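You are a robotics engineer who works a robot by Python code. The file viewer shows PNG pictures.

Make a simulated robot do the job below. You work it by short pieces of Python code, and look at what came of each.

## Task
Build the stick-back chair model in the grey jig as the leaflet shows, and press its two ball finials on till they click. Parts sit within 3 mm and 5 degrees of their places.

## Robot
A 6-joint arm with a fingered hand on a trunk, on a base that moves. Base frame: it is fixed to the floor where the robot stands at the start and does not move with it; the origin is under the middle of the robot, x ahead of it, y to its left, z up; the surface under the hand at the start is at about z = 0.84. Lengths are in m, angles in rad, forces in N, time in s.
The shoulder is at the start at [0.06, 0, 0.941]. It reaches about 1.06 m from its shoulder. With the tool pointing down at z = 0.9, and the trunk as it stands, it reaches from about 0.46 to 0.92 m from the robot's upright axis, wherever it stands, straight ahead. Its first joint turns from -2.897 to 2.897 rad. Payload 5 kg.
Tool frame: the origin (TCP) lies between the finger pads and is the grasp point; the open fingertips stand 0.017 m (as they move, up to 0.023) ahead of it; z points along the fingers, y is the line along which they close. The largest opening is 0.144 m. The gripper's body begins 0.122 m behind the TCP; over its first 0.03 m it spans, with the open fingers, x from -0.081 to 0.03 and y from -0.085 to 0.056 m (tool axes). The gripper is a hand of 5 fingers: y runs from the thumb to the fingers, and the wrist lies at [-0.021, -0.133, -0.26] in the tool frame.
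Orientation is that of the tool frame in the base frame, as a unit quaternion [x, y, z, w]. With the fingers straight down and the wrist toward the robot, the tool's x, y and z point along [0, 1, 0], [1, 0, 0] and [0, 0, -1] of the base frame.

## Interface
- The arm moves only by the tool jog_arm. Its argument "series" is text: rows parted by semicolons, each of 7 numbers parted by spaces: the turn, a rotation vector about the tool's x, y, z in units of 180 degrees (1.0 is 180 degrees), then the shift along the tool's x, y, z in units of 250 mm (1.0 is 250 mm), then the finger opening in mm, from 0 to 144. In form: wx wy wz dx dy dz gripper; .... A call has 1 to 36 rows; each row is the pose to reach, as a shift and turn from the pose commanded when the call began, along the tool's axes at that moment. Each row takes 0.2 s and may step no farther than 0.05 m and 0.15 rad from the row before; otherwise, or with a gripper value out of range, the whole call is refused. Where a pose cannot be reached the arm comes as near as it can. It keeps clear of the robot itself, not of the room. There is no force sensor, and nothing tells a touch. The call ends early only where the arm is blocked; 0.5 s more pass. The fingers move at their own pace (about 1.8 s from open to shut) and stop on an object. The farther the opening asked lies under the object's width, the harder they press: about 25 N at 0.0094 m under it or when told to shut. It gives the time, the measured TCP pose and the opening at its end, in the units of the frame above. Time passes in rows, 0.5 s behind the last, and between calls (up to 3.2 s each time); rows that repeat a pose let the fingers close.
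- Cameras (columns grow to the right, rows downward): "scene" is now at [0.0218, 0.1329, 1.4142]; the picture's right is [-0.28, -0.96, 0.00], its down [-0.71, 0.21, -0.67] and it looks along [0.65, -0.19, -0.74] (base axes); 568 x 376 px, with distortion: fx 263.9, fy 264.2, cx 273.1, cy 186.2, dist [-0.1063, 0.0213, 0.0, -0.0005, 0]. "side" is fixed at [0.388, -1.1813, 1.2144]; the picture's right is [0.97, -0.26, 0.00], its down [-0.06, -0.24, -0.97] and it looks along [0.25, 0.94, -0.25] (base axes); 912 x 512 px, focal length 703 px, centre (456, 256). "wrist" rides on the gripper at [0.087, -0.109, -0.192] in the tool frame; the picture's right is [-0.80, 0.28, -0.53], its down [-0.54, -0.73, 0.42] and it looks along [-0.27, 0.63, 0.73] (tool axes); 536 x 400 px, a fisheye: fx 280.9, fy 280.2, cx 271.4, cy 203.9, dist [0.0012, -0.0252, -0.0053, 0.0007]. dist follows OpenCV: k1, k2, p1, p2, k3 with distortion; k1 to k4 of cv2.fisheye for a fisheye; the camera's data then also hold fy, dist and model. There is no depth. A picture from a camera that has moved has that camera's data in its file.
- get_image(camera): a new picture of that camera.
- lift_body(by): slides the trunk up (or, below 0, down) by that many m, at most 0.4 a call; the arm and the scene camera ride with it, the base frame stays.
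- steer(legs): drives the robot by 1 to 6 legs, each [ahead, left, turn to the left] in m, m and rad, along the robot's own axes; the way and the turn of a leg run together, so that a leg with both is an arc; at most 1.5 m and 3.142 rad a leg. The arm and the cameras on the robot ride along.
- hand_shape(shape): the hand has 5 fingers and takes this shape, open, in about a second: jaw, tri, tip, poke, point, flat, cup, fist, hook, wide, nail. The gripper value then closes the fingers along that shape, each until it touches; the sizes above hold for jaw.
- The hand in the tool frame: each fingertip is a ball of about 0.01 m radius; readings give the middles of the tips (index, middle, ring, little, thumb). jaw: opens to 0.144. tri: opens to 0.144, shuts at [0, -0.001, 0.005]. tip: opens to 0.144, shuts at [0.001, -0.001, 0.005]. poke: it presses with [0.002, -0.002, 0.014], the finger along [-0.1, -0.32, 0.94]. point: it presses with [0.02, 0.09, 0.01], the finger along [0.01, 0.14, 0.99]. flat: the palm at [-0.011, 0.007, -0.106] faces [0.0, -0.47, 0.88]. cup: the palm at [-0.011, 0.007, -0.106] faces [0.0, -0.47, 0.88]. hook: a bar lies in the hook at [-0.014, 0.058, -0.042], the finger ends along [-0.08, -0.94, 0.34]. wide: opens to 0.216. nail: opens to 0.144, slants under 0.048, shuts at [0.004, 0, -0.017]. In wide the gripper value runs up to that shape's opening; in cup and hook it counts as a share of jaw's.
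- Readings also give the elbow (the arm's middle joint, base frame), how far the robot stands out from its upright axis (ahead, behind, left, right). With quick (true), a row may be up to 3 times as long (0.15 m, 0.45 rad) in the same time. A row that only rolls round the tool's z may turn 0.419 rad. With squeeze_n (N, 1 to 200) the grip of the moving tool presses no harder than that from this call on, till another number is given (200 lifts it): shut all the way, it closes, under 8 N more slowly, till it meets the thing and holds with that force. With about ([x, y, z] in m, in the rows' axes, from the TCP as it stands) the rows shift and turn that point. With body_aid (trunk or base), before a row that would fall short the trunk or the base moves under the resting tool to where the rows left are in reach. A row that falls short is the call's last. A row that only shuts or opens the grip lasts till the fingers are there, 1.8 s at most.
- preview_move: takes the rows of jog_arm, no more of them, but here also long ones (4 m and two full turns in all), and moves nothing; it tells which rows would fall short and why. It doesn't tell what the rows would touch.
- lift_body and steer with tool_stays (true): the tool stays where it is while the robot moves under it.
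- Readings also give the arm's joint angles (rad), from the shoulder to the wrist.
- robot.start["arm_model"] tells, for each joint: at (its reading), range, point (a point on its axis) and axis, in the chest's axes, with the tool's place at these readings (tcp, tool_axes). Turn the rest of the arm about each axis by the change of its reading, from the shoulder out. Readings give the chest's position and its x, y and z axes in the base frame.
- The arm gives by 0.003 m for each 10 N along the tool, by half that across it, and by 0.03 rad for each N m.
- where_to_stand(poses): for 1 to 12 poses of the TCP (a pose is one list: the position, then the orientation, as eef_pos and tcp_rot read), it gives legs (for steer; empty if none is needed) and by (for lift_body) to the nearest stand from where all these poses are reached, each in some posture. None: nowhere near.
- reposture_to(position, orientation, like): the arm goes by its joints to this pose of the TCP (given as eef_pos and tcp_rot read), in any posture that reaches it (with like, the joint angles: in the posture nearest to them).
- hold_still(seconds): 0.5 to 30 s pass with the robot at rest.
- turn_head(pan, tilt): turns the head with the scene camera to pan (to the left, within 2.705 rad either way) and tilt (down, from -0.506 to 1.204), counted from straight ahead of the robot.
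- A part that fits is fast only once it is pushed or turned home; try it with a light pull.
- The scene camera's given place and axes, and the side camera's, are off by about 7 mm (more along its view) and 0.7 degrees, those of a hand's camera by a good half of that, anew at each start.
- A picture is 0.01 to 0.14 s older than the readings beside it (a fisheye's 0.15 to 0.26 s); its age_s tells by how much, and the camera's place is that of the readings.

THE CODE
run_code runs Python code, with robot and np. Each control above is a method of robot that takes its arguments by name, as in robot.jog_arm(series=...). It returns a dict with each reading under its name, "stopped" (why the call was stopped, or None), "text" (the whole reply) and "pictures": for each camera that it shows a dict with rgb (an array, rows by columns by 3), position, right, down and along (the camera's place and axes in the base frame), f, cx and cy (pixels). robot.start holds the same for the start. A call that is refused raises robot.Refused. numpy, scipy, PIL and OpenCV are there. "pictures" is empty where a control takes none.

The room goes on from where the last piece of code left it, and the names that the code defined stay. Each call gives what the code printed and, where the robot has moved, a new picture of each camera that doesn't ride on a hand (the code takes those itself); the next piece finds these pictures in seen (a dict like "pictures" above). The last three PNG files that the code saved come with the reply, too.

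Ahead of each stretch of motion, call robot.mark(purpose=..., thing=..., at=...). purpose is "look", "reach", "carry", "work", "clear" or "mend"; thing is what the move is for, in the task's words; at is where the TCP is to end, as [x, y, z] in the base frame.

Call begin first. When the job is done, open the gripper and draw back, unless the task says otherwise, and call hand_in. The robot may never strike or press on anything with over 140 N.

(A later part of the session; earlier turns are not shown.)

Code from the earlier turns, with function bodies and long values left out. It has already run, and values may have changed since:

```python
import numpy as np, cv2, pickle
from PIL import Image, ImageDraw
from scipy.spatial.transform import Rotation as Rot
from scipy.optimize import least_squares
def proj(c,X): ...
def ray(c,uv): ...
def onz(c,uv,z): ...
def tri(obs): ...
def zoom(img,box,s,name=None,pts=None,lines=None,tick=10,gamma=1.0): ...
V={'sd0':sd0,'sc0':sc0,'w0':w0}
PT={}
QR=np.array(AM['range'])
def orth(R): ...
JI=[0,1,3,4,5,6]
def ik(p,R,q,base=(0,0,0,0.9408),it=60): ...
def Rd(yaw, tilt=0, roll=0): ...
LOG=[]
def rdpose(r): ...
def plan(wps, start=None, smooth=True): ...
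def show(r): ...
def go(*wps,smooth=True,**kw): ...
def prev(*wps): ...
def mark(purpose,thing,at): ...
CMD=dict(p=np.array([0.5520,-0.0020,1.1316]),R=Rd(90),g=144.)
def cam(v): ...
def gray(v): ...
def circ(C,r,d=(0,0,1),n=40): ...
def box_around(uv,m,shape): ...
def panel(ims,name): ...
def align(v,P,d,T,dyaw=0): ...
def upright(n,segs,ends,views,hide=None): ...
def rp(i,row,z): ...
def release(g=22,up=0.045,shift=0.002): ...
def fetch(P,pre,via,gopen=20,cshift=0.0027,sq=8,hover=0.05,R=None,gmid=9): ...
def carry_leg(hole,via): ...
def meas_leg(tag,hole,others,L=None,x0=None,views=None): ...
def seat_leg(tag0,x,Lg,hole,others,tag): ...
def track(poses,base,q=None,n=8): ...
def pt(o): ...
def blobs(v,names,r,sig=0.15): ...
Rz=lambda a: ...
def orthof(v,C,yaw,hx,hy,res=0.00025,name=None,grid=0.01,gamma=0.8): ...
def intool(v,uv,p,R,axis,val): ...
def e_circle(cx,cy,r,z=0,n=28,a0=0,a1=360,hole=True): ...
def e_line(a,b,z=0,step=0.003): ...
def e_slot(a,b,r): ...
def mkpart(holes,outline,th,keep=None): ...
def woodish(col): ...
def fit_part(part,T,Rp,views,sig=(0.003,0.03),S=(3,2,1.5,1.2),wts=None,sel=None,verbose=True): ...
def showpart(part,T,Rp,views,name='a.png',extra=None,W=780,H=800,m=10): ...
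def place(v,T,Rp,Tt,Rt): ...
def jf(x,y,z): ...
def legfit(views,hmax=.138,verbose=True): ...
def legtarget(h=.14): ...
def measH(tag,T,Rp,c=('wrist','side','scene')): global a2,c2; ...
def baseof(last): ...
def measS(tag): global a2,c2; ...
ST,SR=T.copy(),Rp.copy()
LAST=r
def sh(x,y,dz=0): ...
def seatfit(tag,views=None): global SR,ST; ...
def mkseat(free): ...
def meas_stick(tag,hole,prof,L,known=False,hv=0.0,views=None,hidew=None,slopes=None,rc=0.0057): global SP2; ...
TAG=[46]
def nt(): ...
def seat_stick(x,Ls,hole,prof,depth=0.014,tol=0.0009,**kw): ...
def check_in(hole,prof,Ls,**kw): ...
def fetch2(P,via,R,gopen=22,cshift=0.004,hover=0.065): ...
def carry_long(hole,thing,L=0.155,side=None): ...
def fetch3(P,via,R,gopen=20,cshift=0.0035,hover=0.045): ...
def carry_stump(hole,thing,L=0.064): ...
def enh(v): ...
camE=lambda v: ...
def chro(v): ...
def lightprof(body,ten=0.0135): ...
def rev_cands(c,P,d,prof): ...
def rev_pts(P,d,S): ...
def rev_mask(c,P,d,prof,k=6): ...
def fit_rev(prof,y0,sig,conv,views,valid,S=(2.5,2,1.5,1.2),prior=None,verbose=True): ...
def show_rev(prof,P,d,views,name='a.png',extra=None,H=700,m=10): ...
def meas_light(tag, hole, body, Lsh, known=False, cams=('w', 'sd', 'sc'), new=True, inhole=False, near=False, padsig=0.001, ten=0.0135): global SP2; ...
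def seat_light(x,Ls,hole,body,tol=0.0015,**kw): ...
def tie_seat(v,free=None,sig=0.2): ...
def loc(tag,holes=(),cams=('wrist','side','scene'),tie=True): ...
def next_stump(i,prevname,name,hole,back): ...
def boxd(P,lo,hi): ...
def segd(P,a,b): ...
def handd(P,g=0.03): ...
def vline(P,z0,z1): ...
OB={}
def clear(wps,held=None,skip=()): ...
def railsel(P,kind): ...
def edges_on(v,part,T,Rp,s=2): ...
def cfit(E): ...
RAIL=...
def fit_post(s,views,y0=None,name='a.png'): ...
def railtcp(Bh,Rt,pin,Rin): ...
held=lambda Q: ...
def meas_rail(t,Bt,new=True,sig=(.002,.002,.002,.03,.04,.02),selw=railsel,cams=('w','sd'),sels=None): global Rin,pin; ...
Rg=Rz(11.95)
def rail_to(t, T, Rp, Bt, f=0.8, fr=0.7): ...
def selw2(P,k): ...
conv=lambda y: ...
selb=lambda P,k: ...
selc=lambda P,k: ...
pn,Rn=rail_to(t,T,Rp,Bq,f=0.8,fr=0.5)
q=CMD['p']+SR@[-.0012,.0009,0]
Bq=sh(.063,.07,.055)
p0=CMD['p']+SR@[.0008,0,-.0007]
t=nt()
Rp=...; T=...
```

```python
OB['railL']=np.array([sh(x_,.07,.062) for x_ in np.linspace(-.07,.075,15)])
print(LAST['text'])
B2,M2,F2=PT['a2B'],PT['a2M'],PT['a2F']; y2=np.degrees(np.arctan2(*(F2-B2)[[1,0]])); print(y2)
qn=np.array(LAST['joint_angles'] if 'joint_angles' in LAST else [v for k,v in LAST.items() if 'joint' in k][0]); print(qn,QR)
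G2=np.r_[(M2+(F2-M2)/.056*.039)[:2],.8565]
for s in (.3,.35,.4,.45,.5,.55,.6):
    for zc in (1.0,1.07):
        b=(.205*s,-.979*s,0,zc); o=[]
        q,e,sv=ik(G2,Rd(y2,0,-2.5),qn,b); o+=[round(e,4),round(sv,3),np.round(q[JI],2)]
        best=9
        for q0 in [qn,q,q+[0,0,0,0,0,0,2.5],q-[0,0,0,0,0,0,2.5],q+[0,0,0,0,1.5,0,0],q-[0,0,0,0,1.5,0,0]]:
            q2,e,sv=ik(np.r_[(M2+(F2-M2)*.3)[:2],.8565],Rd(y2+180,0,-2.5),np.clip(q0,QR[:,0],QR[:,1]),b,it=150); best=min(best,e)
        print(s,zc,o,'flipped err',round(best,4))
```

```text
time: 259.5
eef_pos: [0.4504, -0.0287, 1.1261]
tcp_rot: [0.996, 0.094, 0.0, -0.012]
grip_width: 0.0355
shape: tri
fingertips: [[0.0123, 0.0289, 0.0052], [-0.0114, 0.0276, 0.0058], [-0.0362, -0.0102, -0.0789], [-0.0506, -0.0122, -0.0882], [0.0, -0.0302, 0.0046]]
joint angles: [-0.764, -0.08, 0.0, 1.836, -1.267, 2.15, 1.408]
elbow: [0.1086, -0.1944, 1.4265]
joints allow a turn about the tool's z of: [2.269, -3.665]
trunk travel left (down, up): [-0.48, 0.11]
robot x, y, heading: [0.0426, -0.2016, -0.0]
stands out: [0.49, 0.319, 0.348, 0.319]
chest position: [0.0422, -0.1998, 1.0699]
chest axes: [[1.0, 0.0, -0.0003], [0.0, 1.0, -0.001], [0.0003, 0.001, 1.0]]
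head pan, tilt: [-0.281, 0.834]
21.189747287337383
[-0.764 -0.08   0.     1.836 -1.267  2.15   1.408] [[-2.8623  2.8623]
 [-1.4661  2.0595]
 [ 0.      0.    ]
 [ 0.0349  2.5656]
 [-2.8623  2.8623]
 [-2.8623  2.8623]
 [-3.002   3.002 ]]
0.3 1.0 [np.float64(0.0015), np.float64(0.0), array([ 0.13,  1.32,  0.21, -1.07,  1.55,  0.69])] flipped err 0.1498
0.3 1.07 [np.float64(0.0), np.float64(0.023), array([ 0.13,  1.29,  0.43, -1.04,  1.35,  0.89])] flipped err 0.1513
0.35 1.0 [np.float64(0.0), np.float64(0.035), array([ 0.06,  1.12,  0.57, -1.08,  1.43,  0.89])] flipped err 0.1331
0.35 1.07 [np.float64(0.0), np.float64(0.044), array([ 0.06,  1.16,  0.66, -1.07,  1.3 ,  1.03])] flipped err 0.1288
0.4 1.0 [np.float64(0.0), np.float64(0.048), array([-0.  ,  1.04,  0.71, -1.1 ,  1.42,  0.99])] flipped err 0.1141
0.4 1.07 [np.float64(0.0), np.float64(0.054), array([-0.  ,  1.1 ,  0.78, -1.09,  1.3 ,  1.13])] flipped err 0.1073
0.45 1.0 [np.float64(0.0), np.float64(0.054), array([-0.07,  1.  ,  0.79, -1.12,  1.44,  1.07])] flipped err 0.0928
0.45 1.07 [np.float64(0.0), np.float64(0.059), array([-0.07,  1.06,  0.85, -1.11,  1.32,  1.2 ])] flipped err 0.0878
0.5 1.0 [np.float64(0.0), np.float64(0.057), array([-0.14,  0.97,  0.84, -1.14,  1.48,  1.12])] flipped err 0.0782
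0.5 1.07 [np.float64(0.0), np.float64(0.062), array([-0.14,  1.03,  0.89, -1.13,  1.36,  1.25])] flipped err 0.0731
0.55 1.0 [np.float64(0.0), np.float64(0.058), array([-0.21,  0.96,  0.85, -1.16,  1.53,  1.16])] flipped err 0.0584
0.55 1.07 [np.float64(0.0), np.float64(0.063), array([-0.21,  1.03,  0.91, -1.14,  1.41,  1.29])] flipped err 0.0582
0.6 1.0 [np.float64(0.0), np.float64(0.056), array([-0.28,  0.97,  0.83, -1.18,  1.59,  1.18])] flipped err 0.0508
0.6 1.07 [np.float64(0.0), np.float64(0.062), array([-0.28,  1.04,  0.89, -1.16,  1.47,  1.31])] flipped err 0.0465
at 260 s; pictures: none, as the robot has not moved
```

```python
Gt=sh(.063-.095,-.07,0)
for s in (.2,.3,.4,.45):
    b=(.205*s,-.979*s,0,1.07)
    q0,e,_=ik(G2,Rd(y2),qn,(.205*.4,-.979*.4,0,1.07))
    q0,e,_=ik(np.array([.75,-.52,1.05]),Rd(y2),q0,b)
    for yy,nm in ((191.95,'+'),(191.95-360,'-')):
        o=track([(np.array([.75,-.52,1.05]),y2),((.6,-.36,1.18),(y2+yy)/2),(np.r_[Gt[:2],1.23],yy),(np.r_[Gt[:2],1.075],yy)],b,q0,n=16)
        print(s,nm,[(np.round(q[JI],2).tolist(),round(e,4),round(sv,3)) for q,e,sv in o])
```

```text
0.2 + [([0.53, -0.04, 1.67, 0.16, 1.29, -1.32], np.float64(0.0), np.float64(0.09)), ([0.24, -0.06, 1.57, -0.31, 2.41, -2.82], np.float64(0.0), np.float64(0.091)), ([0.24, -0.05, 1.93, -0.04, 1.91, -2.73], np.float64(0.0), np.float64(0.095))]
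0.2 - [([-0.37, 2.06, 0.03, -2.44, 2.37, -3.0], np.float64(0.7511), np.float64(0.019)), ([-1.25, 2.06, 0.03, -2.82, 2.75, -3.0], np.float64(1.0265), np.float64(0.019)), ([-1.18, 2.06, 0.03, -2.86, 2.86, -3.0], np.float64(1.0263), np.float64(0.02))]
0.3 + [([0.33, -0.2, 1.83, 0.1, 1.18, -1.08], np.float64(0.0), np.float64(0.088)), ([0.01, -0.15, 1.66, -0.12, 2.18, -2.47], np.float64(0.0), np.float64(0.11)), ([0.01, -0.14, 2.03, 0.1, 1.74, -2.46], np.float64(0.0), np.float64(0.112))]
0.3 - [([-0.64, 2.06, 0.03, -2.39, 2.21, -3.0], np.float64(0.7851), np.float64(0.019)), ([-1.35, 2.06, 0.03, -2.86, 2.86, -3.0], np.float64(1.013), np.float64(0.019)), ([-1.34, 2.06, 0.03, -2.86, 2.86, -3.0], np.float64(0.9773), np.float64(0.02))]
0.4 + [([0.08, -0.32, 1.93, -0.02, 1.09, -0.76], np.float64(0.0), np.float64(0.087)), ([-0.25, -0.18, 1.68, 0.01, 1.95, -2.13], np.float64(0.0), np.float64(0.099)), ([-0.25, -0.16, 2.05, 0.22, 1.54, -2.18], np.float64(0.0), np.float64(0.121))]
0.4 - [([-0.93, 2.06, 0.03, -2.34, 2.28, -3.0], np.float64(0.8032), np.float64(0.019)), ([-1.44, 2.06, 0.03, -2.86, 2.86, -3.0], np.float64(0.9826), np.float64(0.019)), ([-1.45, 2.06, 0.03, -2.86, 2.86, -3.0], np.float64(0.9649), np.float64(0.02))]
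0.45 + [([-0.07, -0.35, 1.96, -0.12, 1.06, -0.57], np.float64(0.0), np.float64(0.087)), ([-0.38, -0.16, 1.67, 0.06, 1.84, -1.98], np.float64(0.0), np.float64(0.094)), ([-0.38, -0.15, 2.03, 0.27, 1.44, -2.05], np.float64(0.0), np.float64(0.122))]
0.45 - [([-1.06, 2.06, 0.03, -2.4, 2.33, -3.0], np.float64(0.8162), np.float64(0.018)), ([-1.48, 2.06, 0.03, -2.86, 2.86, -3.0], np.float64(0.9633), np.float64(0.019)), ([-1.49, 2.06, 0.03, -2.86, 2.86, -3.0], np.float64(0.9578), np.float64(0.02))]
at 260 s; pictures: none, as the robot has not moved
```

```python
for k in ['20','25','34','19']:
    for c in ('w','sc'):
        if c+k in V: print(c+k,cam(c+k)['position'],np.round(proj(cam(c+k),np.array([(0.817,-0.436,.84),(0.97,-0.394,1.10)])),1))
Le=np.linspace((0.817,-0.436,.84),(0.97,-0.394,1.10),12)
ims=[]
for v in ['sd87','sc79','w20','w34']:
    uv=proj(cam(v),Le); bx=box_around(uv,25,V[v]['rgb'].shape); s=int(min(800/(bx[3]-bx[1]),500/(bx[2]-bx[0])))
    ims.append(zoom(V[v]['rgb'],bx,s,pts=uv,tick=20))
panel(ims,'a.png')
```

```text
w20 [ 0.8006 -0.4275  1.086 ] [[ 96.9 313. ]
 [ 41.8  21.5]]
w25 [ 0.8024 -0.4187  1.075 ] [[100.2 317.3]
 [ 59.5   2. ]]
w34 [ 0.5194 -0.2733  1.1165] [[335.9 235.3]
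 [453.8  84. ]]
sc34 [ 0.054  -0.0625  1.5524] [[308.7 154. ]
 [290.   79.1]]
w19 [ 0.5349 -0.1283  1.3428] [[117.6 130.9]
 [ 82.2   2.8]]
sc19 [ 0.0526 -0.0609  1.5525] [[308.8 154.1]
 [290.2  79.3]]
Traceback (most recent call last):
  File "code110", line 7, in <module>
    uv=proj(cam(v),Le); bx=box_around(uv,25,V[v]['rgb'].shape); s=int(min(800/(bx[3]-bx[1]),500/(bx[2]-bx[0])))
            ~~~^^^
KeyError: 'sc79'
at 260 s; pictures: none, as the robot has not moved
```

```python
print(TAG,[v for v in V if v.startswith('sc') and v[-1].isdigit()][-12:])
ims=[]
for v in ['sd87','sc78','w20','w34']:
    uv=proj(cam(v),Le); bx=box_around(uv,25,V[v]['rgb'].shape); s=int(min(800/(bx[3]-bx[1]),500/(bx[2]-bx[0])))
    ims.append(zoom(V[v]['rgb'],bx,s,pts=uv,tick=20))
panel(ims,'a.png')
zoom(V['w20']['rgb'],(0,0,536,400),2,'b.png',tick=50,pts=proj(cam('w20'),Le))
```

```text
[88] ['sc74', 'sc75', 'sc76', 'sc77', 'sc78', 'sc82', 'sc83', 'sc84', 'sc85', 'sc86', 'sc87', 'sc88']
at 260 s; pictures: a.png, b.png
```

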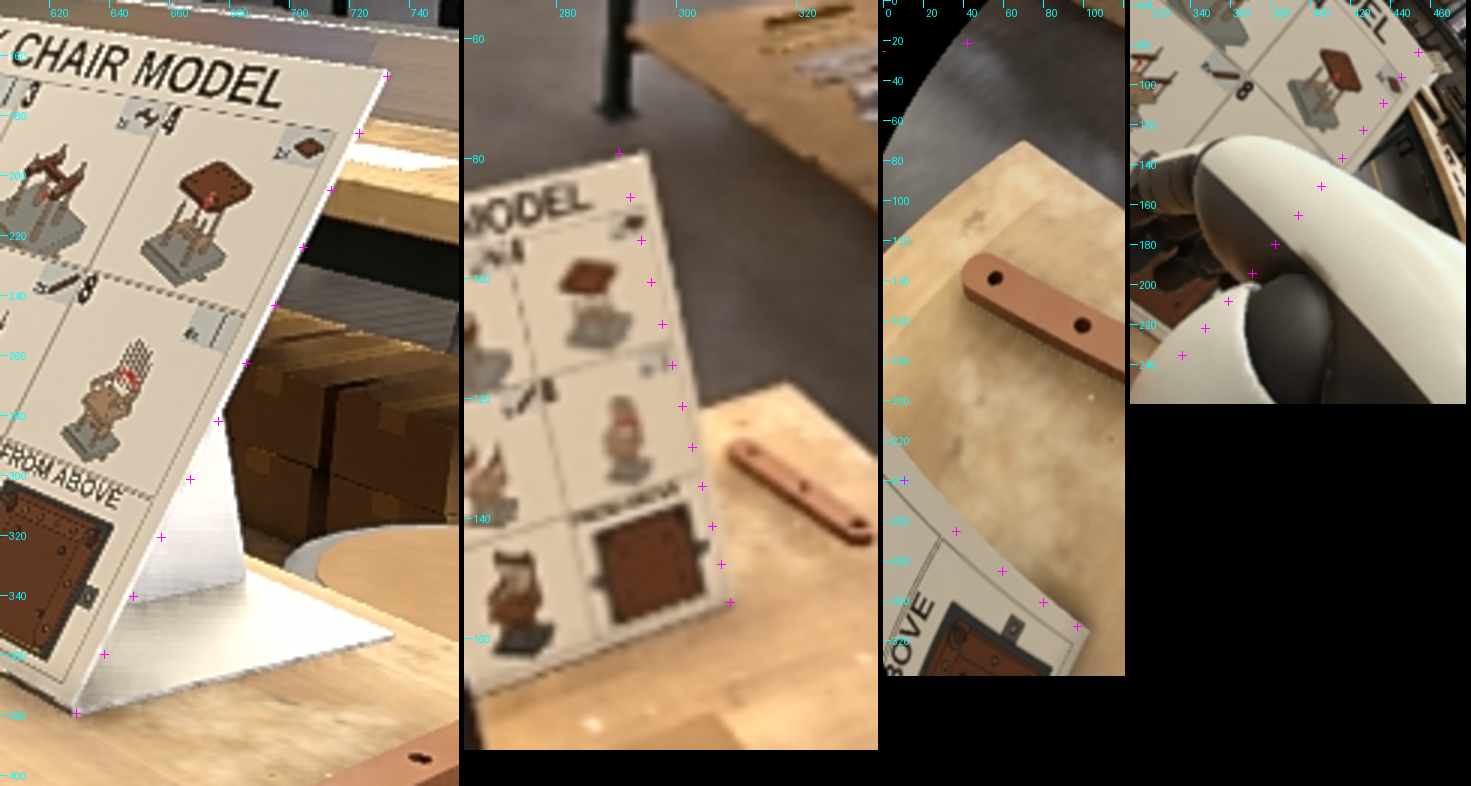

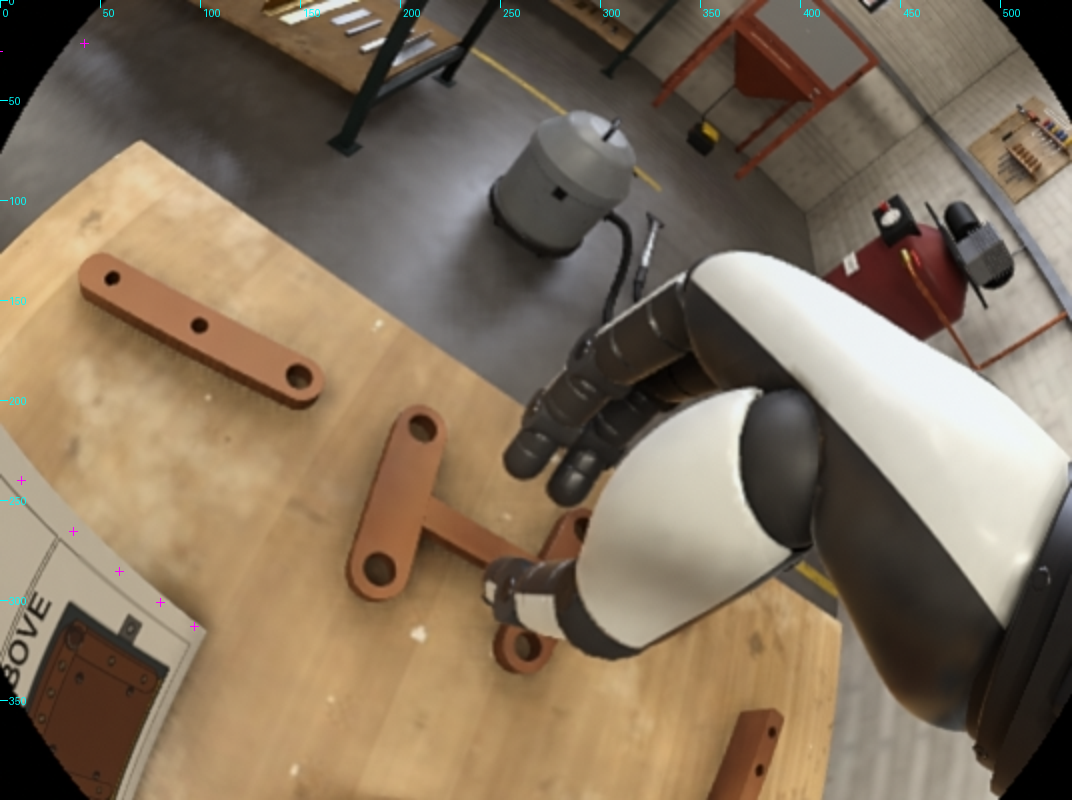

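```python
Lt,res=tri([(cam('sd87'),np.array([732.8,164.5])),(cam('sc78'),np.array([295.3,78.7])),(cam('w34'),np.array([462.5,88.]))]); print(Lt,res)
Lt2,res=tri([(cam('sd87'),np.array([732.8,164.5])),(cam('sc78'),np.array([295.3,78.7]))]); print(Lt2,res)
Lb,res=tri([(cam('sd87'),np.array([628.,379])),(cam('sc78'),np.array([309.5,154.3])),(cam('w20'),np.array([103.,315.5]))]); print(Lb,res)
Ll=onz(cam('sd87'),np.array([471.,292]),.8398); print(Ll, onz(cam('sd87'),np.array([735.,353.5]),.8398))
u=(Ll-Lb); u[2]=0; u/=np.linalg.norm(u); print(u,(Lt2-Lb)@u,(Lt-Lb)@u)
ims=[]
Le=np.linspace(Lb,Lt2,12)
for v in ['sd87','sc78','w20','w34','w19']:
    uv=proj(cam(v),Le); bx=box_around(uv,25,V[v]['rgb'].shape); s=int(min(800/(bx[3]-bx[1]),400/(bx[2]-bx[0])))
    ims.append(zoom(V[v]['rgb'],bx,s,pts=uv,tick=20))
panel(ims,'a.png')
```

```text
[ 0.9593 -0.407   1.1064] [array([-0.42, -1.03]), array([-0.62, -0.28]), array([0.09, 2.2 ])]
[ 0.9584 -0.4092  1.1054] [array([ 0.01, -0.01]), array([-0.,  0.])]
[ 0.8132 -0.4375  0.8417] [array([-0.99,  0.15]), array([ 0.28, -0.05]), array([-1.7 , -0.69])]
[ 0.7292 -0.0247  0.8398] [ 1.0027 -0.3952  0.8398]
[-0.1993  0.9799  0.    ] -0.001151552409663813 0.0008525128249234001
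at 260 s; pictures: a.png
```

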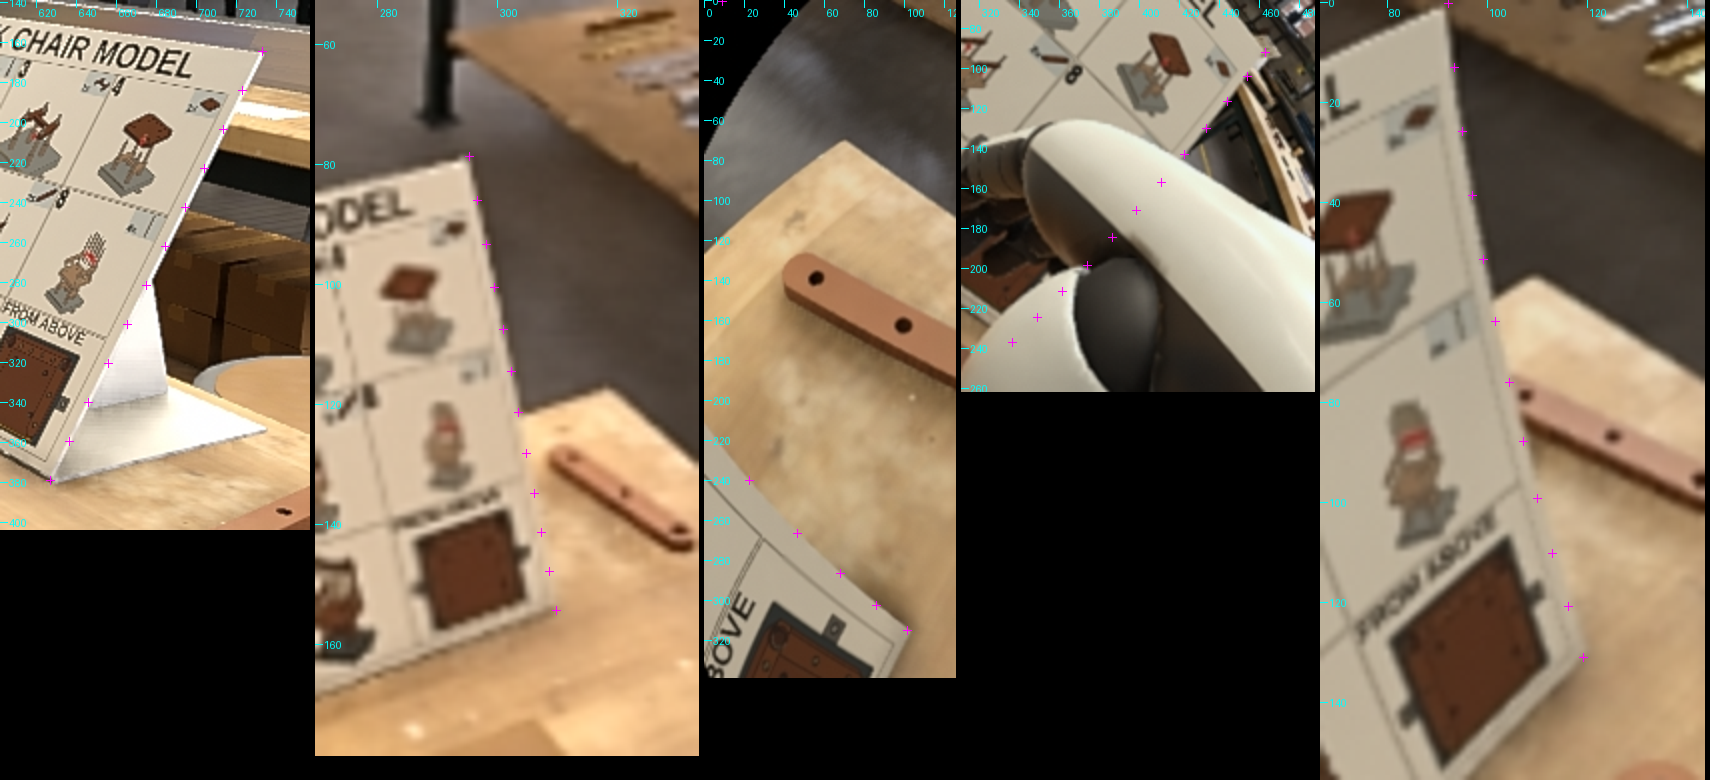

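```python
SC=cam('sd87')['position']; Rt_=Rz(11.6)
pole=np.linspace(SC,np.r_[SC[:2],0],13)
Cb=np.array([.283,-.983,0]); ring=circ(Cb,.33)
ims=[]
for v in ['w77','w82','w27','w33']:
    c=cam(v); ims.append(zoom(V[v]['rgb'],(0,0,536,400),1,pts=proj(c,pole),lines=[proj(c,ring)],tick=0).resize((804,600)))
o=Image.new('RGB',(1608,1200)); [o.paste(im,(804*(i%2),600*(i//2))) for i,im in enumerate(ims)]; o.save('a.png')
c=cam('sc78'); zoom(V['sc78']['rgb'],(0,0,568,376),2,'b.png',lines=[proj(c,ring)],tick=50)
# table corner
print(Rt_.T@onz(c,np.array([425.,213]),.8398),Rt_.T@onz(cam('w20'),np.array([420.,311]),.8398),Rt_.T@onz(cam('w20'),np.array([71.,70]),.8398))
Gf=np.r_[(M2+(F2-M2)*.3)[:2],.8565]
qt=Rot.from_matrix(Rd(y2+180,0,-2.5)).as_quat()
print(robot.where_to_stand(poses=[list(Gf)+list(qt),list(Gf+[0,0,.12])+list(qt)])['text'])
```

```text
[ 0.2643 -0.7837  0.8398] [ 0.2726 -0.7884  0.8398] [ 0.9208 -0.7864  0.8398]
legs: [[0.45, -0.825, 0.0]]
by: 0.0
at 260 s; pictures: scene, side, a.png, b.png
```

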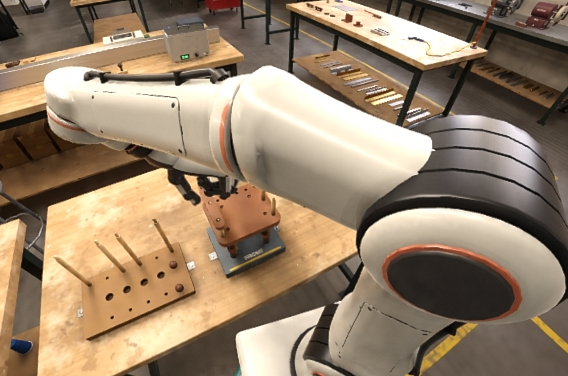

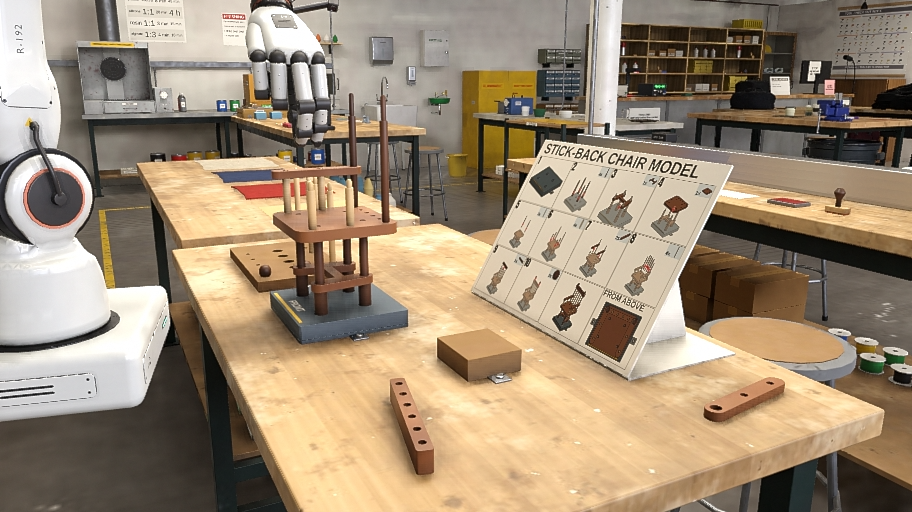

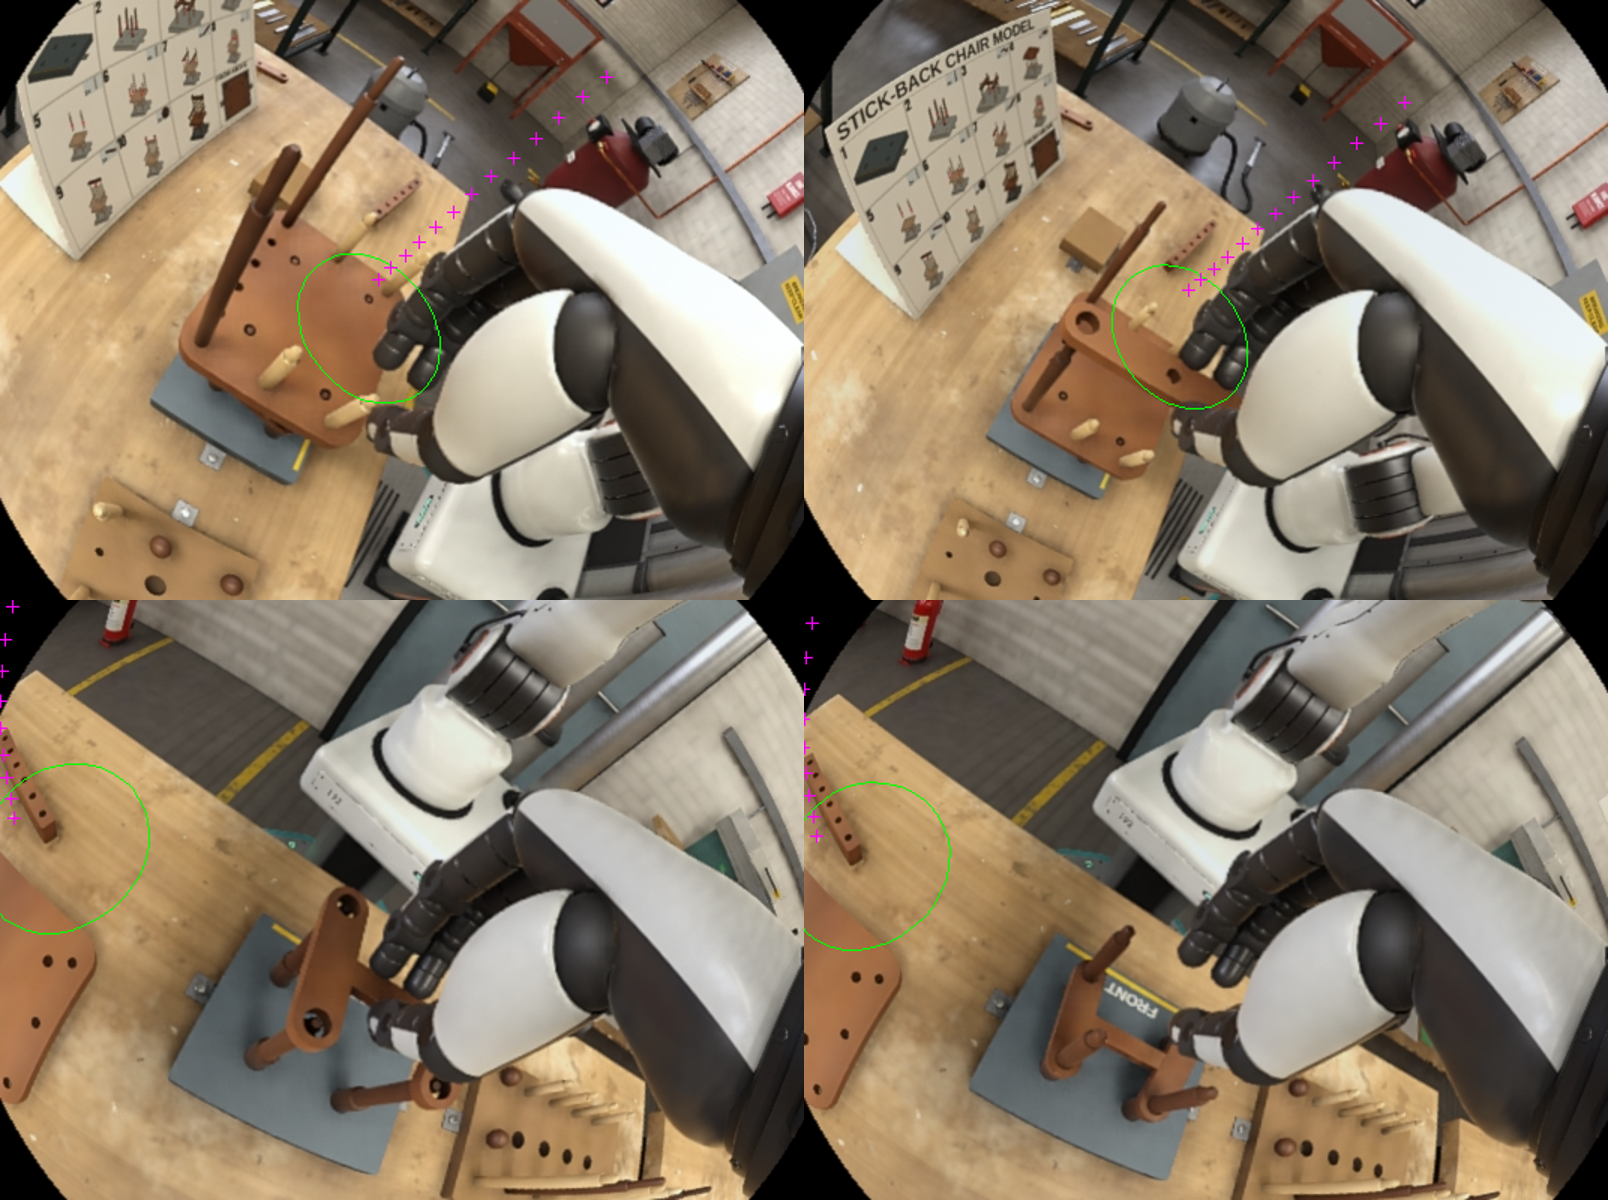

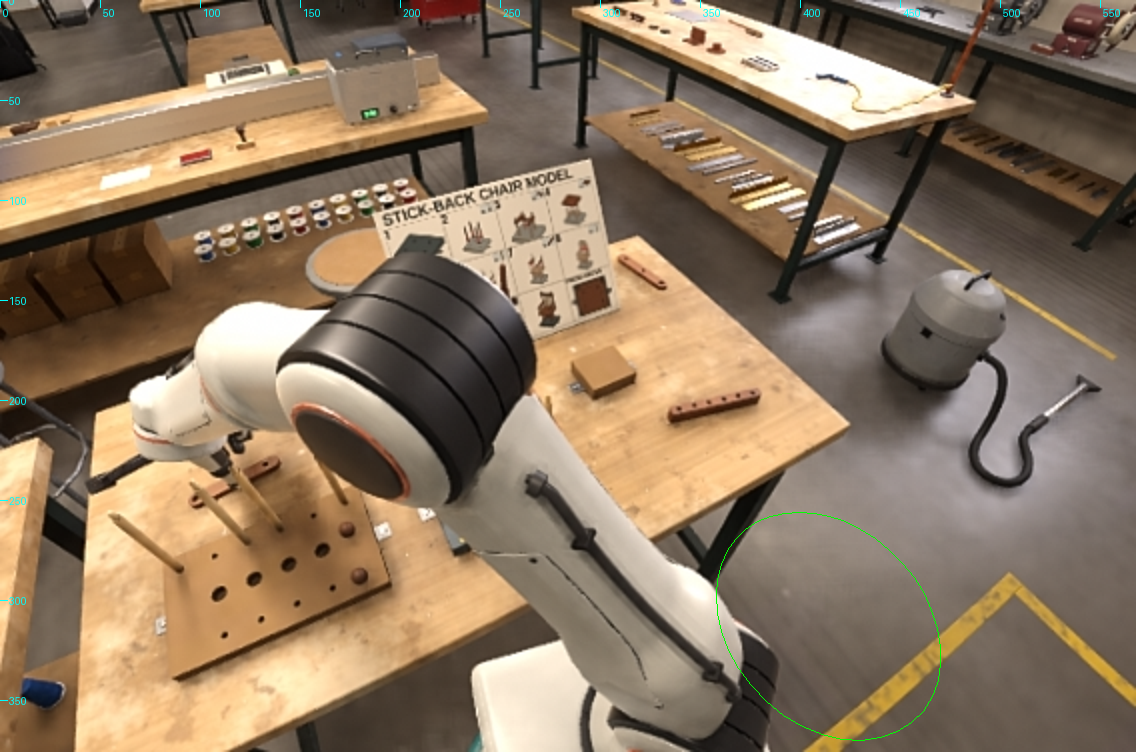

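```python
c=cam('sd87'); o=c['position']
d1=ray(c,np.array([148.,325])); d2=ray(c,np.array([169.,305]))
# near corner (xf,-w), far corner (xf,+w)
def f(x): 
    A=np.array([.042+x[0],-.2-x[1]])-o[:2]; B_=np.array([.042+x[0],-.2+x[1]])-o[:2]
    return [A[0]*d1[1]-A[1]*d1[0],B_[0]*d2[1]-B_[1]*d2[0]]
print(least_squares(f,[.2,.1]).x)
pts=[tri([(cam('sd87'),np.array(a)),(cam(v),np.array(b))]) for a,v,b in []]
for v,uv in [('w27',[(201,112),(211,96)]),('sc78',[(237,334)])]:
    print(v,[np.round(onz(cam(v),np.array(q,float),.93),3) for q in uv],V[v]['rd'].get('chest position'),V[v]['rd'].get('robot x, y, heading'))
PLAT=np.array([(x_,y_) for x_ in np.linspace(-.1,.215,8) for y_ in np.linspace(-.15,.15,9)])
def stand_clear(b):
    W=(np.c_[PLAT,0*PLAT[:,0]]@Rz(np.degrees(b[2])).T+[b[0],b[1],0])@Rt_
    return boxd(W,(.27,-.787,-1),(.92,.38,1)).min(), np.hypot(b[0]-.456,b[1]+.625)-.319-.03
print('now',stand_clear((.042,-.2,0)))
res=[]
for t1 in (-.85,-.9,-.95,-1.0,-1.05):
  for t0 in (0,.05,.1,.15,.2):
    for hd in (0,11.6):
        xy=Rt_@[t0,t1,0]; b=(xy[0],xy[1],np.radians(hd),1.07); cl=stand_clear(b)
        if cl[0]<0.04 or cl[1]<0.02: continue
        q,e,sv=ik(Gf,Rd(y2+180,0,-2.5),np.array([.6,1,0,.8,.5,1.5,-2.2]),b,it=150)
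        res.append((t0,t1,hd,np.round(cl,3).tolist(),round(e,4),round(sv,3),np.round(q[JI],2).tolist()))
for r in res: print(r)
```

```text
[0.1962 0.094 ]
w27 [array([ 0.314, -0.276,  0.93 ]), array([ 0.27 , -0.292,  0.93 ])] None None
sc78 [array([ 0.209, -0.024,  0.93 ])] None None
now (np.float64(0.0283030569102668), np.float64(0.24431357645009275))
(0, -0.9, 11.6, [0.055, 0.027], np.float64(0.023), np.float64(0.018), [-0.08, 1.34, 0.34, 0.1, 1.85, -2.29])
(0, -0.95, 0, [0.066, 0.055], np.float64(0.0303), np.float64(0.018), [-0.36, 1.34, 0.34, 0.14, 1.78, -2.19])
(0, -0.95, 11.6, [0.057, 0.055], np.float64(0.0241), np.float64(0.003), [-0.14, 1.27, 0.47, 0.18, 1.7, -2.22])
(0, -1.0, 0, [0.113, 0.088], np.float64(0.0354), np.float64(0.007), [-0.42, 1.28, 0.44, 0.2, 1.65, -2.12])
(0, -1.0, 11.6, [0.084, 0.088], np.float64(0.0342), np.float64(0.014), [-0.2, 1.5, 0.03, 0.08, 1.88, -2.11])
(0.05, -1.0, 0, [0.103, 0.052], np.float64(0.0), np.float64(0.027), [-0.43, 1.27, 0.46, 0.19, 1.69, -2.14])
(0.05, -1.0, 11.6, [0.063, 0.052], np.float64(0.0), np.float64(0.034), [-0.21, 1.23, 0.53, 0.2, 1.67, -2.16])
(0.1, -1.0, 0, [0.093, 0.02], np.float64(0.0), np.float64(0.071), [-0.45, 0.99, 0.97, 0.32, 1.45, -2.19])
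(0.1, -1.0, 11.6, [0.063, 0.02], np.float64(0.0), np.float64(0.073), [-0.23, 0.98, 1.0, 0.32, 1.45, -2.21])
(0, -1.05, 0, [0.162, 0.123], np.float64(0.0477), np.float64(0.014), [-0.48, 1.5, 0.03, 0.11, 1.8, -2.02])
(0, -1.05, 11.6, [0.126, 0.123], np.float64(0.044), np.float64(0.014), [-0.26, 1.5, 0.03, 0.11, 1.82, -2.03])
(0.05, -1.05, 0, [0.152, 0.091], np.float64(0.0059), np.float64(0.011), [-0.49, 1.35, 0.31, 0.18, 1.7, -2.05])
(0.05, -1.05, 11.6, [0.113, 0.091], np.float64(0.0013), np.float64(0.0), [-0.28, 1.41, 0.2, 0.14, 1.77, -2.06])
(0.1, -1.05, 0, [0.142, 0.062], np.float64(0.0), np.float64(0.063), [-0.51, 1.05, 0.87, 0.32, 1.44, -2.1])
(0.1, -1.05, 11.6, [0.113, 0.062], np.float64(0.0), np.float64(0.066), [-0.3, 1.03, 0.9, 0.33, 1.44, -2.13])
(0.15, -1.05, 0, [0.133, 0.037], np.float64(0.0), np.float64(0.085), [-0.54, 0.88, 1.18, 0.42, 1.3, -2.14])
(0.15, -1.05, 11.6, [0.113, 0.037], np.float64(0.0), np.float64(0.087), [-0.32, 0.86, 1.21, 0.42, 1.3, -2.16])
at 260 s; pictures: none, as the robot has not moved
```

```python
c=cam('w27')
print('wall',[np.round(Rt_.T@onz(c,np.array(q,float),0),2) for q in [(130,22),(170,58),(208,88),(78,26)]])
print('base then',V['w27']['last'].get('robot x, y, heading'),[k for k in V['w27']['last']])
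zoom(V['w27']['rgb'],(40,0,320,220),4,'a.png',tick=20,gamma=.7,lines=[proj(c,circ([.041,-.2,z],.319)) for z in (0.0,.3)])
c=cam('sc78'); lg=np.linspace((.456,-.625,0),(.456,-.625,.8),9)
zoom(V['sc78']['rgb'],(300,190,440,330),6,'b.png',tick=20,gamma=.7,pts=proj(c,lg))
c=cam('sd87'); zoom(V['sd87']['rgb'],(0,250,330,512),3,'c.png',tick=20,gamma=.6)
```

```text
wall [array([-1.31, -1.58,  0.  ]), array([-1.16, -1.  ,  0.  ]), array([-1.1 , -0.61,  0.  ]), array([-0.91, -1.83,  0.  ])]
base then [0.0426, -0.2016, -0.0] ['stopped', 'time', 'eef_pos', 'tcp_rot', 'grip_width', 'shape', 'fingertips', 'joint angles', 'elbow', "joints allow a turn about the tool's z of", 'trunk travel left (down, up)', 'robot x, y, heading', 'stands out', 'chest position', 'chest axes', 'head pan, tilt']
at 260 s; pictures: a.png, b.png, c.png
```

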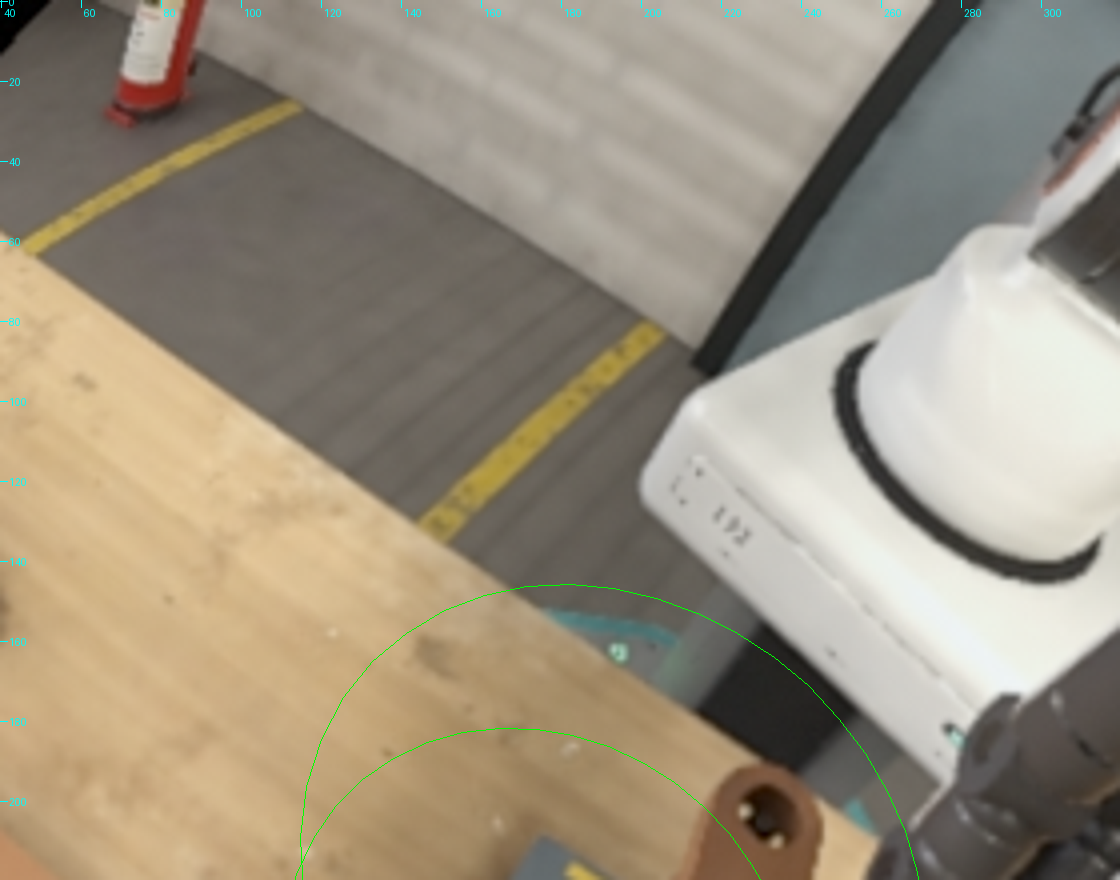

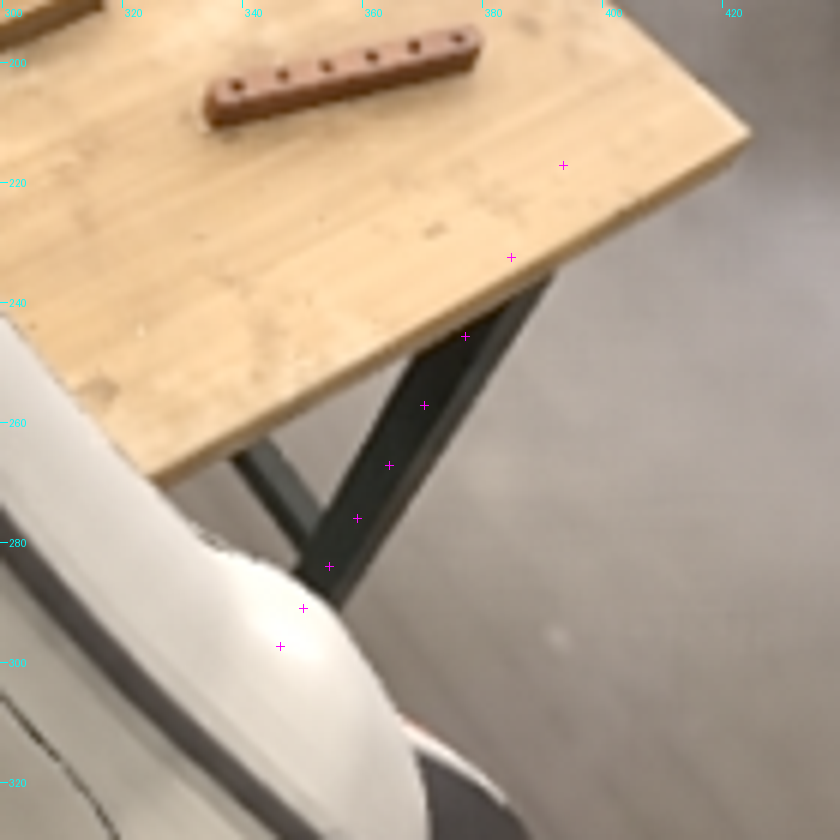

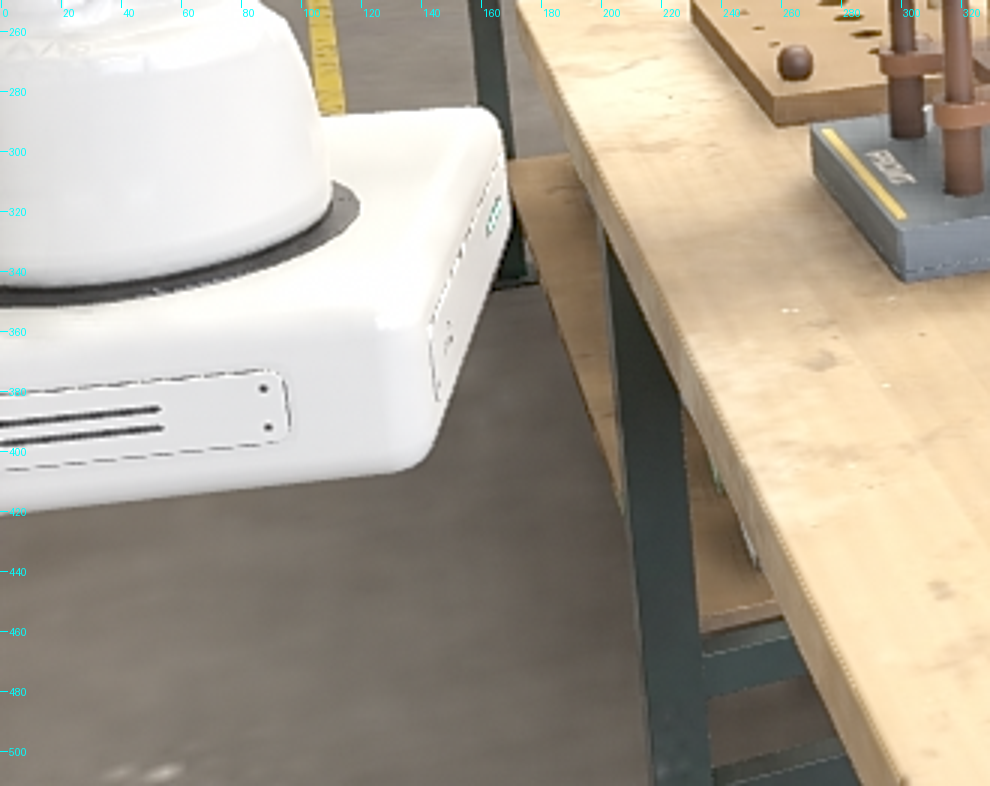

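```python
P0=np.array([.0426,-.2016,0]); P2=Rt_@[-.10,-1.02,0]; P3=Rt_@[.10,-1.04,0]; print(P2,P3)
legs=[[*(P2-P0)[:2].round(3),0],[*(P3-P2)[:2].round(3),0]]; legs=[[float(a) for a in l] for l in legs]; print(legs)
def drive(legs):
    global LAST
    b0=np.array(LAST['robot x, y, heading']); r=robot.steer(legs=legs); LAST=r; b1=np.array(r['robot x, y, heading']); print(r['text'])
    Rr=Rz(np.degrees(b1[2]-b0[2])); CMD['p']=Rr@(CMD['p']-np.r_[b0[:2],0])+np.r_[b1[:2],0]; CMD['R']=Rr@CMD['R']; show(r); return r
mark('reach','arm rail',Gf)
r=drive(legs)
```

```text
[ 0.1071 -1.0193  0.    ] [ 0.3071 -0.9987  0.    ]
[[0.065, -0.818, 0.0], [0.2, 0.021, 0.0]]
time: 265.3
eef_pos: [0.7064, -0.8227, 1.1257]
tcp_rot: [0.996, 0.084, 0.001, -0.012]
grip_width: 0.0355
shape: tri
fingertips: [[0.0123, 0.0289, 0.0052], [-0.0114, 0.0276, 0.0058], [-0.0362, -0.0102, -0.0789], [-0.0506, -0.0122, -0.0882], [0.0, -0.0302, 0.0046]]
joint angles: [-0.764, -0.079, 0.0, 1.836, -1.265, 2.149, 1.41]
elbow: [0.3602, -0.9803, 1.4258]
trunk travel left (down, up): [-0.48, 0.11]
robot x, y, heading: [0.2912, -0.9883, -0.019]
stands out: [0.491, 0.319, 0.349, 0.319]
chest position: [0.2929, -0.9864, 1.0714]
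chest axes: [[0.9998, -0.0207, -0.0004], [0.0207, 0.9998, -0.001], [0.0004, 0.001, 1.0]]
head pan, tilt: [-0.281, 0.834]
t 265.3 stopped: None pos [ 0.7064 -0.8227  1.1257] err mm [3.8 0.4 0.4] rot err [-0.0028 -0.002  -0.0074] grip 0.0355
at 265 s; pictures: scene, side
```

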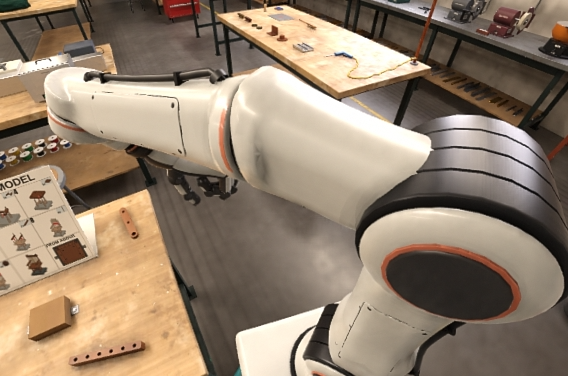

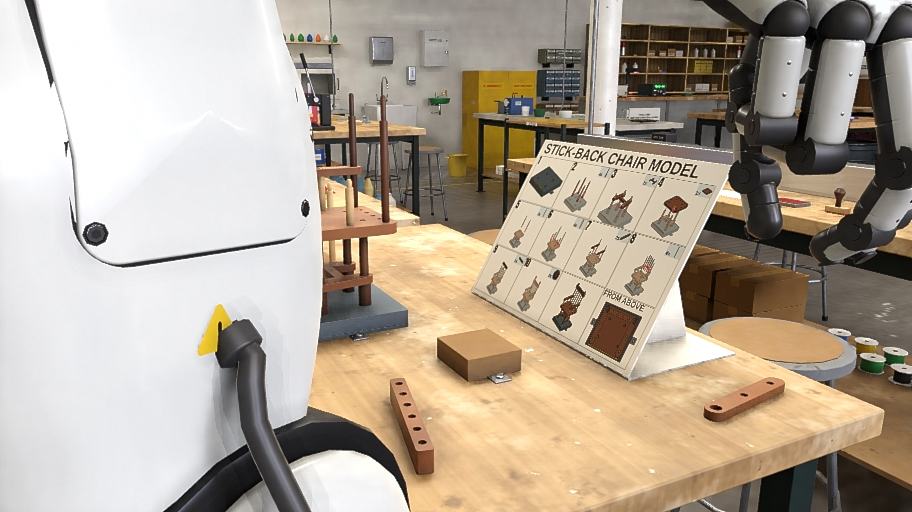

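```python
def chest(r): return np.array(r['chest position']),orth(np.array(r['chest axes']).T)
c0,A0=np.array([0.0422,-0.1998,1.0699]),orth(np.array([[1.0,0.0,-0.0003],[0.0,1.0,-0.001],[0.0003,0.001,1.0]]).T); c1,A1=chest(LAST)
cm=LOG[-1][0]; yawd=np.degrees(np.arctan2(A1[1,0],A1[0,0])-np.arctan2(A0[1,0],A0[0,0])); Rr=Rz(yawd)
CMD['p']=Rr@(cm['p']-c0*[1,1,0])+c1*[1,1,0]; CMD['R']=Rr@cm['R']; show(LAST)
def drive(legs):
    global LAST
    p0,R0=rdpose(LAST); c0,A0=chest(LAST); r=robot.steer(legs=legs); LAST=r; c1,A1=chest(r); print(r['text'])
    Rr=Rz(np.degrees(np.arctan2(A1[1,0],A1[0,0])-np.arctan2(A0[1,0],A0[0,0]))); CMD['p']=Rr@(CMD['p']-c0*[1,1,0])+c1*[1,1,0]; CMD['R']=Rr@CMD['R']; show(r); return r
OB['leaf']=np.concatenate([np.linspace(Lb+u*k,Lt+u*k,25) for k in (0,.03,.06,.1)])
Ra2=Rd(y2+180,0,-2.5)
w=[((0.76,-0.77,1.10),Rd(75),38,0.04),((0.83,-0.69,1.04),Rd(145),40,0.04),((0.90,-0.585,0.97),Rd(195),42,0.04),(np.r_[Gf[:2],0.91],Ra2,42,0.03),(np.r_[Gf[:2],0.885],Ra2,42,0.015)]
clear(w); prev(*w)
b=(c1[0],c1[1],np.radians(yawd),c1[2]); q=np.array(LAST['joint angles'])
for p_,R_,g_ in plan(w):
    q,e,sv=ik(p_,R_,q,b); print(np.round(q[JI],2),round(sv,3),end=' | ')
```

```text
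t 265.3 stopped: None pos [ 0.7064 -0.8227  1.1257] err mm [1.5 1.  0.4] rot err [-0.0028 -0.002  -0.0057] grip 0.0355
33 rows; clearance mm {'leaf': (23, 30), 'post-1': (438, 30), 'st-17': (470, 30), 'st-1-49': (507, 30), 'sp4': (552, 31), 'railL': (558, 30)}
33 would fall short: row 27, 28, 29, 30, 31, 32, 33 (row 27: joint 5 at its end (1 is at the shoulder); short by 0.011 m and 2.827 rad; another posture of the arm reaches the last pose; with body_aid the robot looks for a place from which the rows are in reach)
fingertips at the last pose, as now bent (base frame): [[0.91, -0.506, 0.879], [0.933, -0.497, 0.879], [0.97, -0.527, 0.963], [0.985, -0.524, 0.97], [0.942, -0.556, 0.879]]
[-0.77 -0.09  1.85 -1.25  2.12  1.4 ] 0.111 | [-0.78 -0.1   1.87 -1.24  2.04  1.38] 0.115 | [-0.79 -0.12  1.89 -1.22  1.95  1.34] 0.119 | [-0.8  -0.14  1.92 -1.2   1.85  1.3 ] 0.122 | [-0.8  -0.16  1.95 -1.17  1.74  1.25] 0.125 | [-0.8  -0.18  1.98 -1.14  1.64  1.2 ] 0.127 | [-0.79 -0.2   2.01 -1.1   1.53  1.14] 0.129 | [-0.77 -0.22  2.03 -1.06  1.41  1.07] 0.129 | [-0.75 -0.24  2.05 -1.01  1.3   0.99] 0.124 | [-0.72 -0.24  2.07 -0.95  1.19  0.9 ] 0.114 | [-0.7  -0.25  2.08 -0.87  1.07  0.8 ] 0.104 | [-0.66 -0.24  2.09 -0.78  0.96  0.67] 0.095 | [-0.63 -0.22  2.09 -0.67  0.86  0.53] 0.086 | [-0.59 -0.2   2.09 -0.54  0.77  0.34] 0.078 | [-0.56 -0.18  2.08 -0.38  0.71  0.13] 0.073 | [-0.52 -0.14  2.06 -0.21  0.67 -0.12] 0.07 | [-0.49 -0.1   2.03 -0.03  0.66 -0.39] 0.07 | [-0.46 -0.05  2.    0.12  0.68 -0.65] 0.074 | [-0.44  0.    1.96  0.24  0.73 -0.89] 0.08 | [-0.42  0.07  1.9   0.33  0.79 -1.1 ] 0.087 | [-0.42  0.14  1.83  0.38  0.86 -1.28] 0.095 | [-0.42  0.23  1.75  0.41  0.93 -1.44] 0.101 | [-0.42  0.31  1.66  0.41  1.02 -1.58] 0.105 | [-0.42  0.41  1.56  0.4   1.12 -1.71] 0.104 | [-0.43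  0.5   1.44  0.36  1.22 -1.83] 0.101 | [-0.44  0.6   1.31  0.32  1.33 -1.94] 0.094 | [-0.46  0.71  1.18  0.28  1.43 -2.02] 0.086 | [-0.47  0.8   1.06  0.26  1.48 -2.07] 0.078 | [-0.48  0.91  0.94  0.26  1.52 -2.09] 0.069 | [-0.49  0.99  0.83  0.25  1.55 -2.1 ] 0.061 | [-0.5   1.03  0.8   0.26  1.55 -2.11] 0.058 | [-0.5   1.04  0.81  0.27  1.53 -2.12] 0.059 | [-0.5   1.04  0.81  0.27  1.53 -2.12] 0.059 |
at 265 s; pictures: scene, side
```

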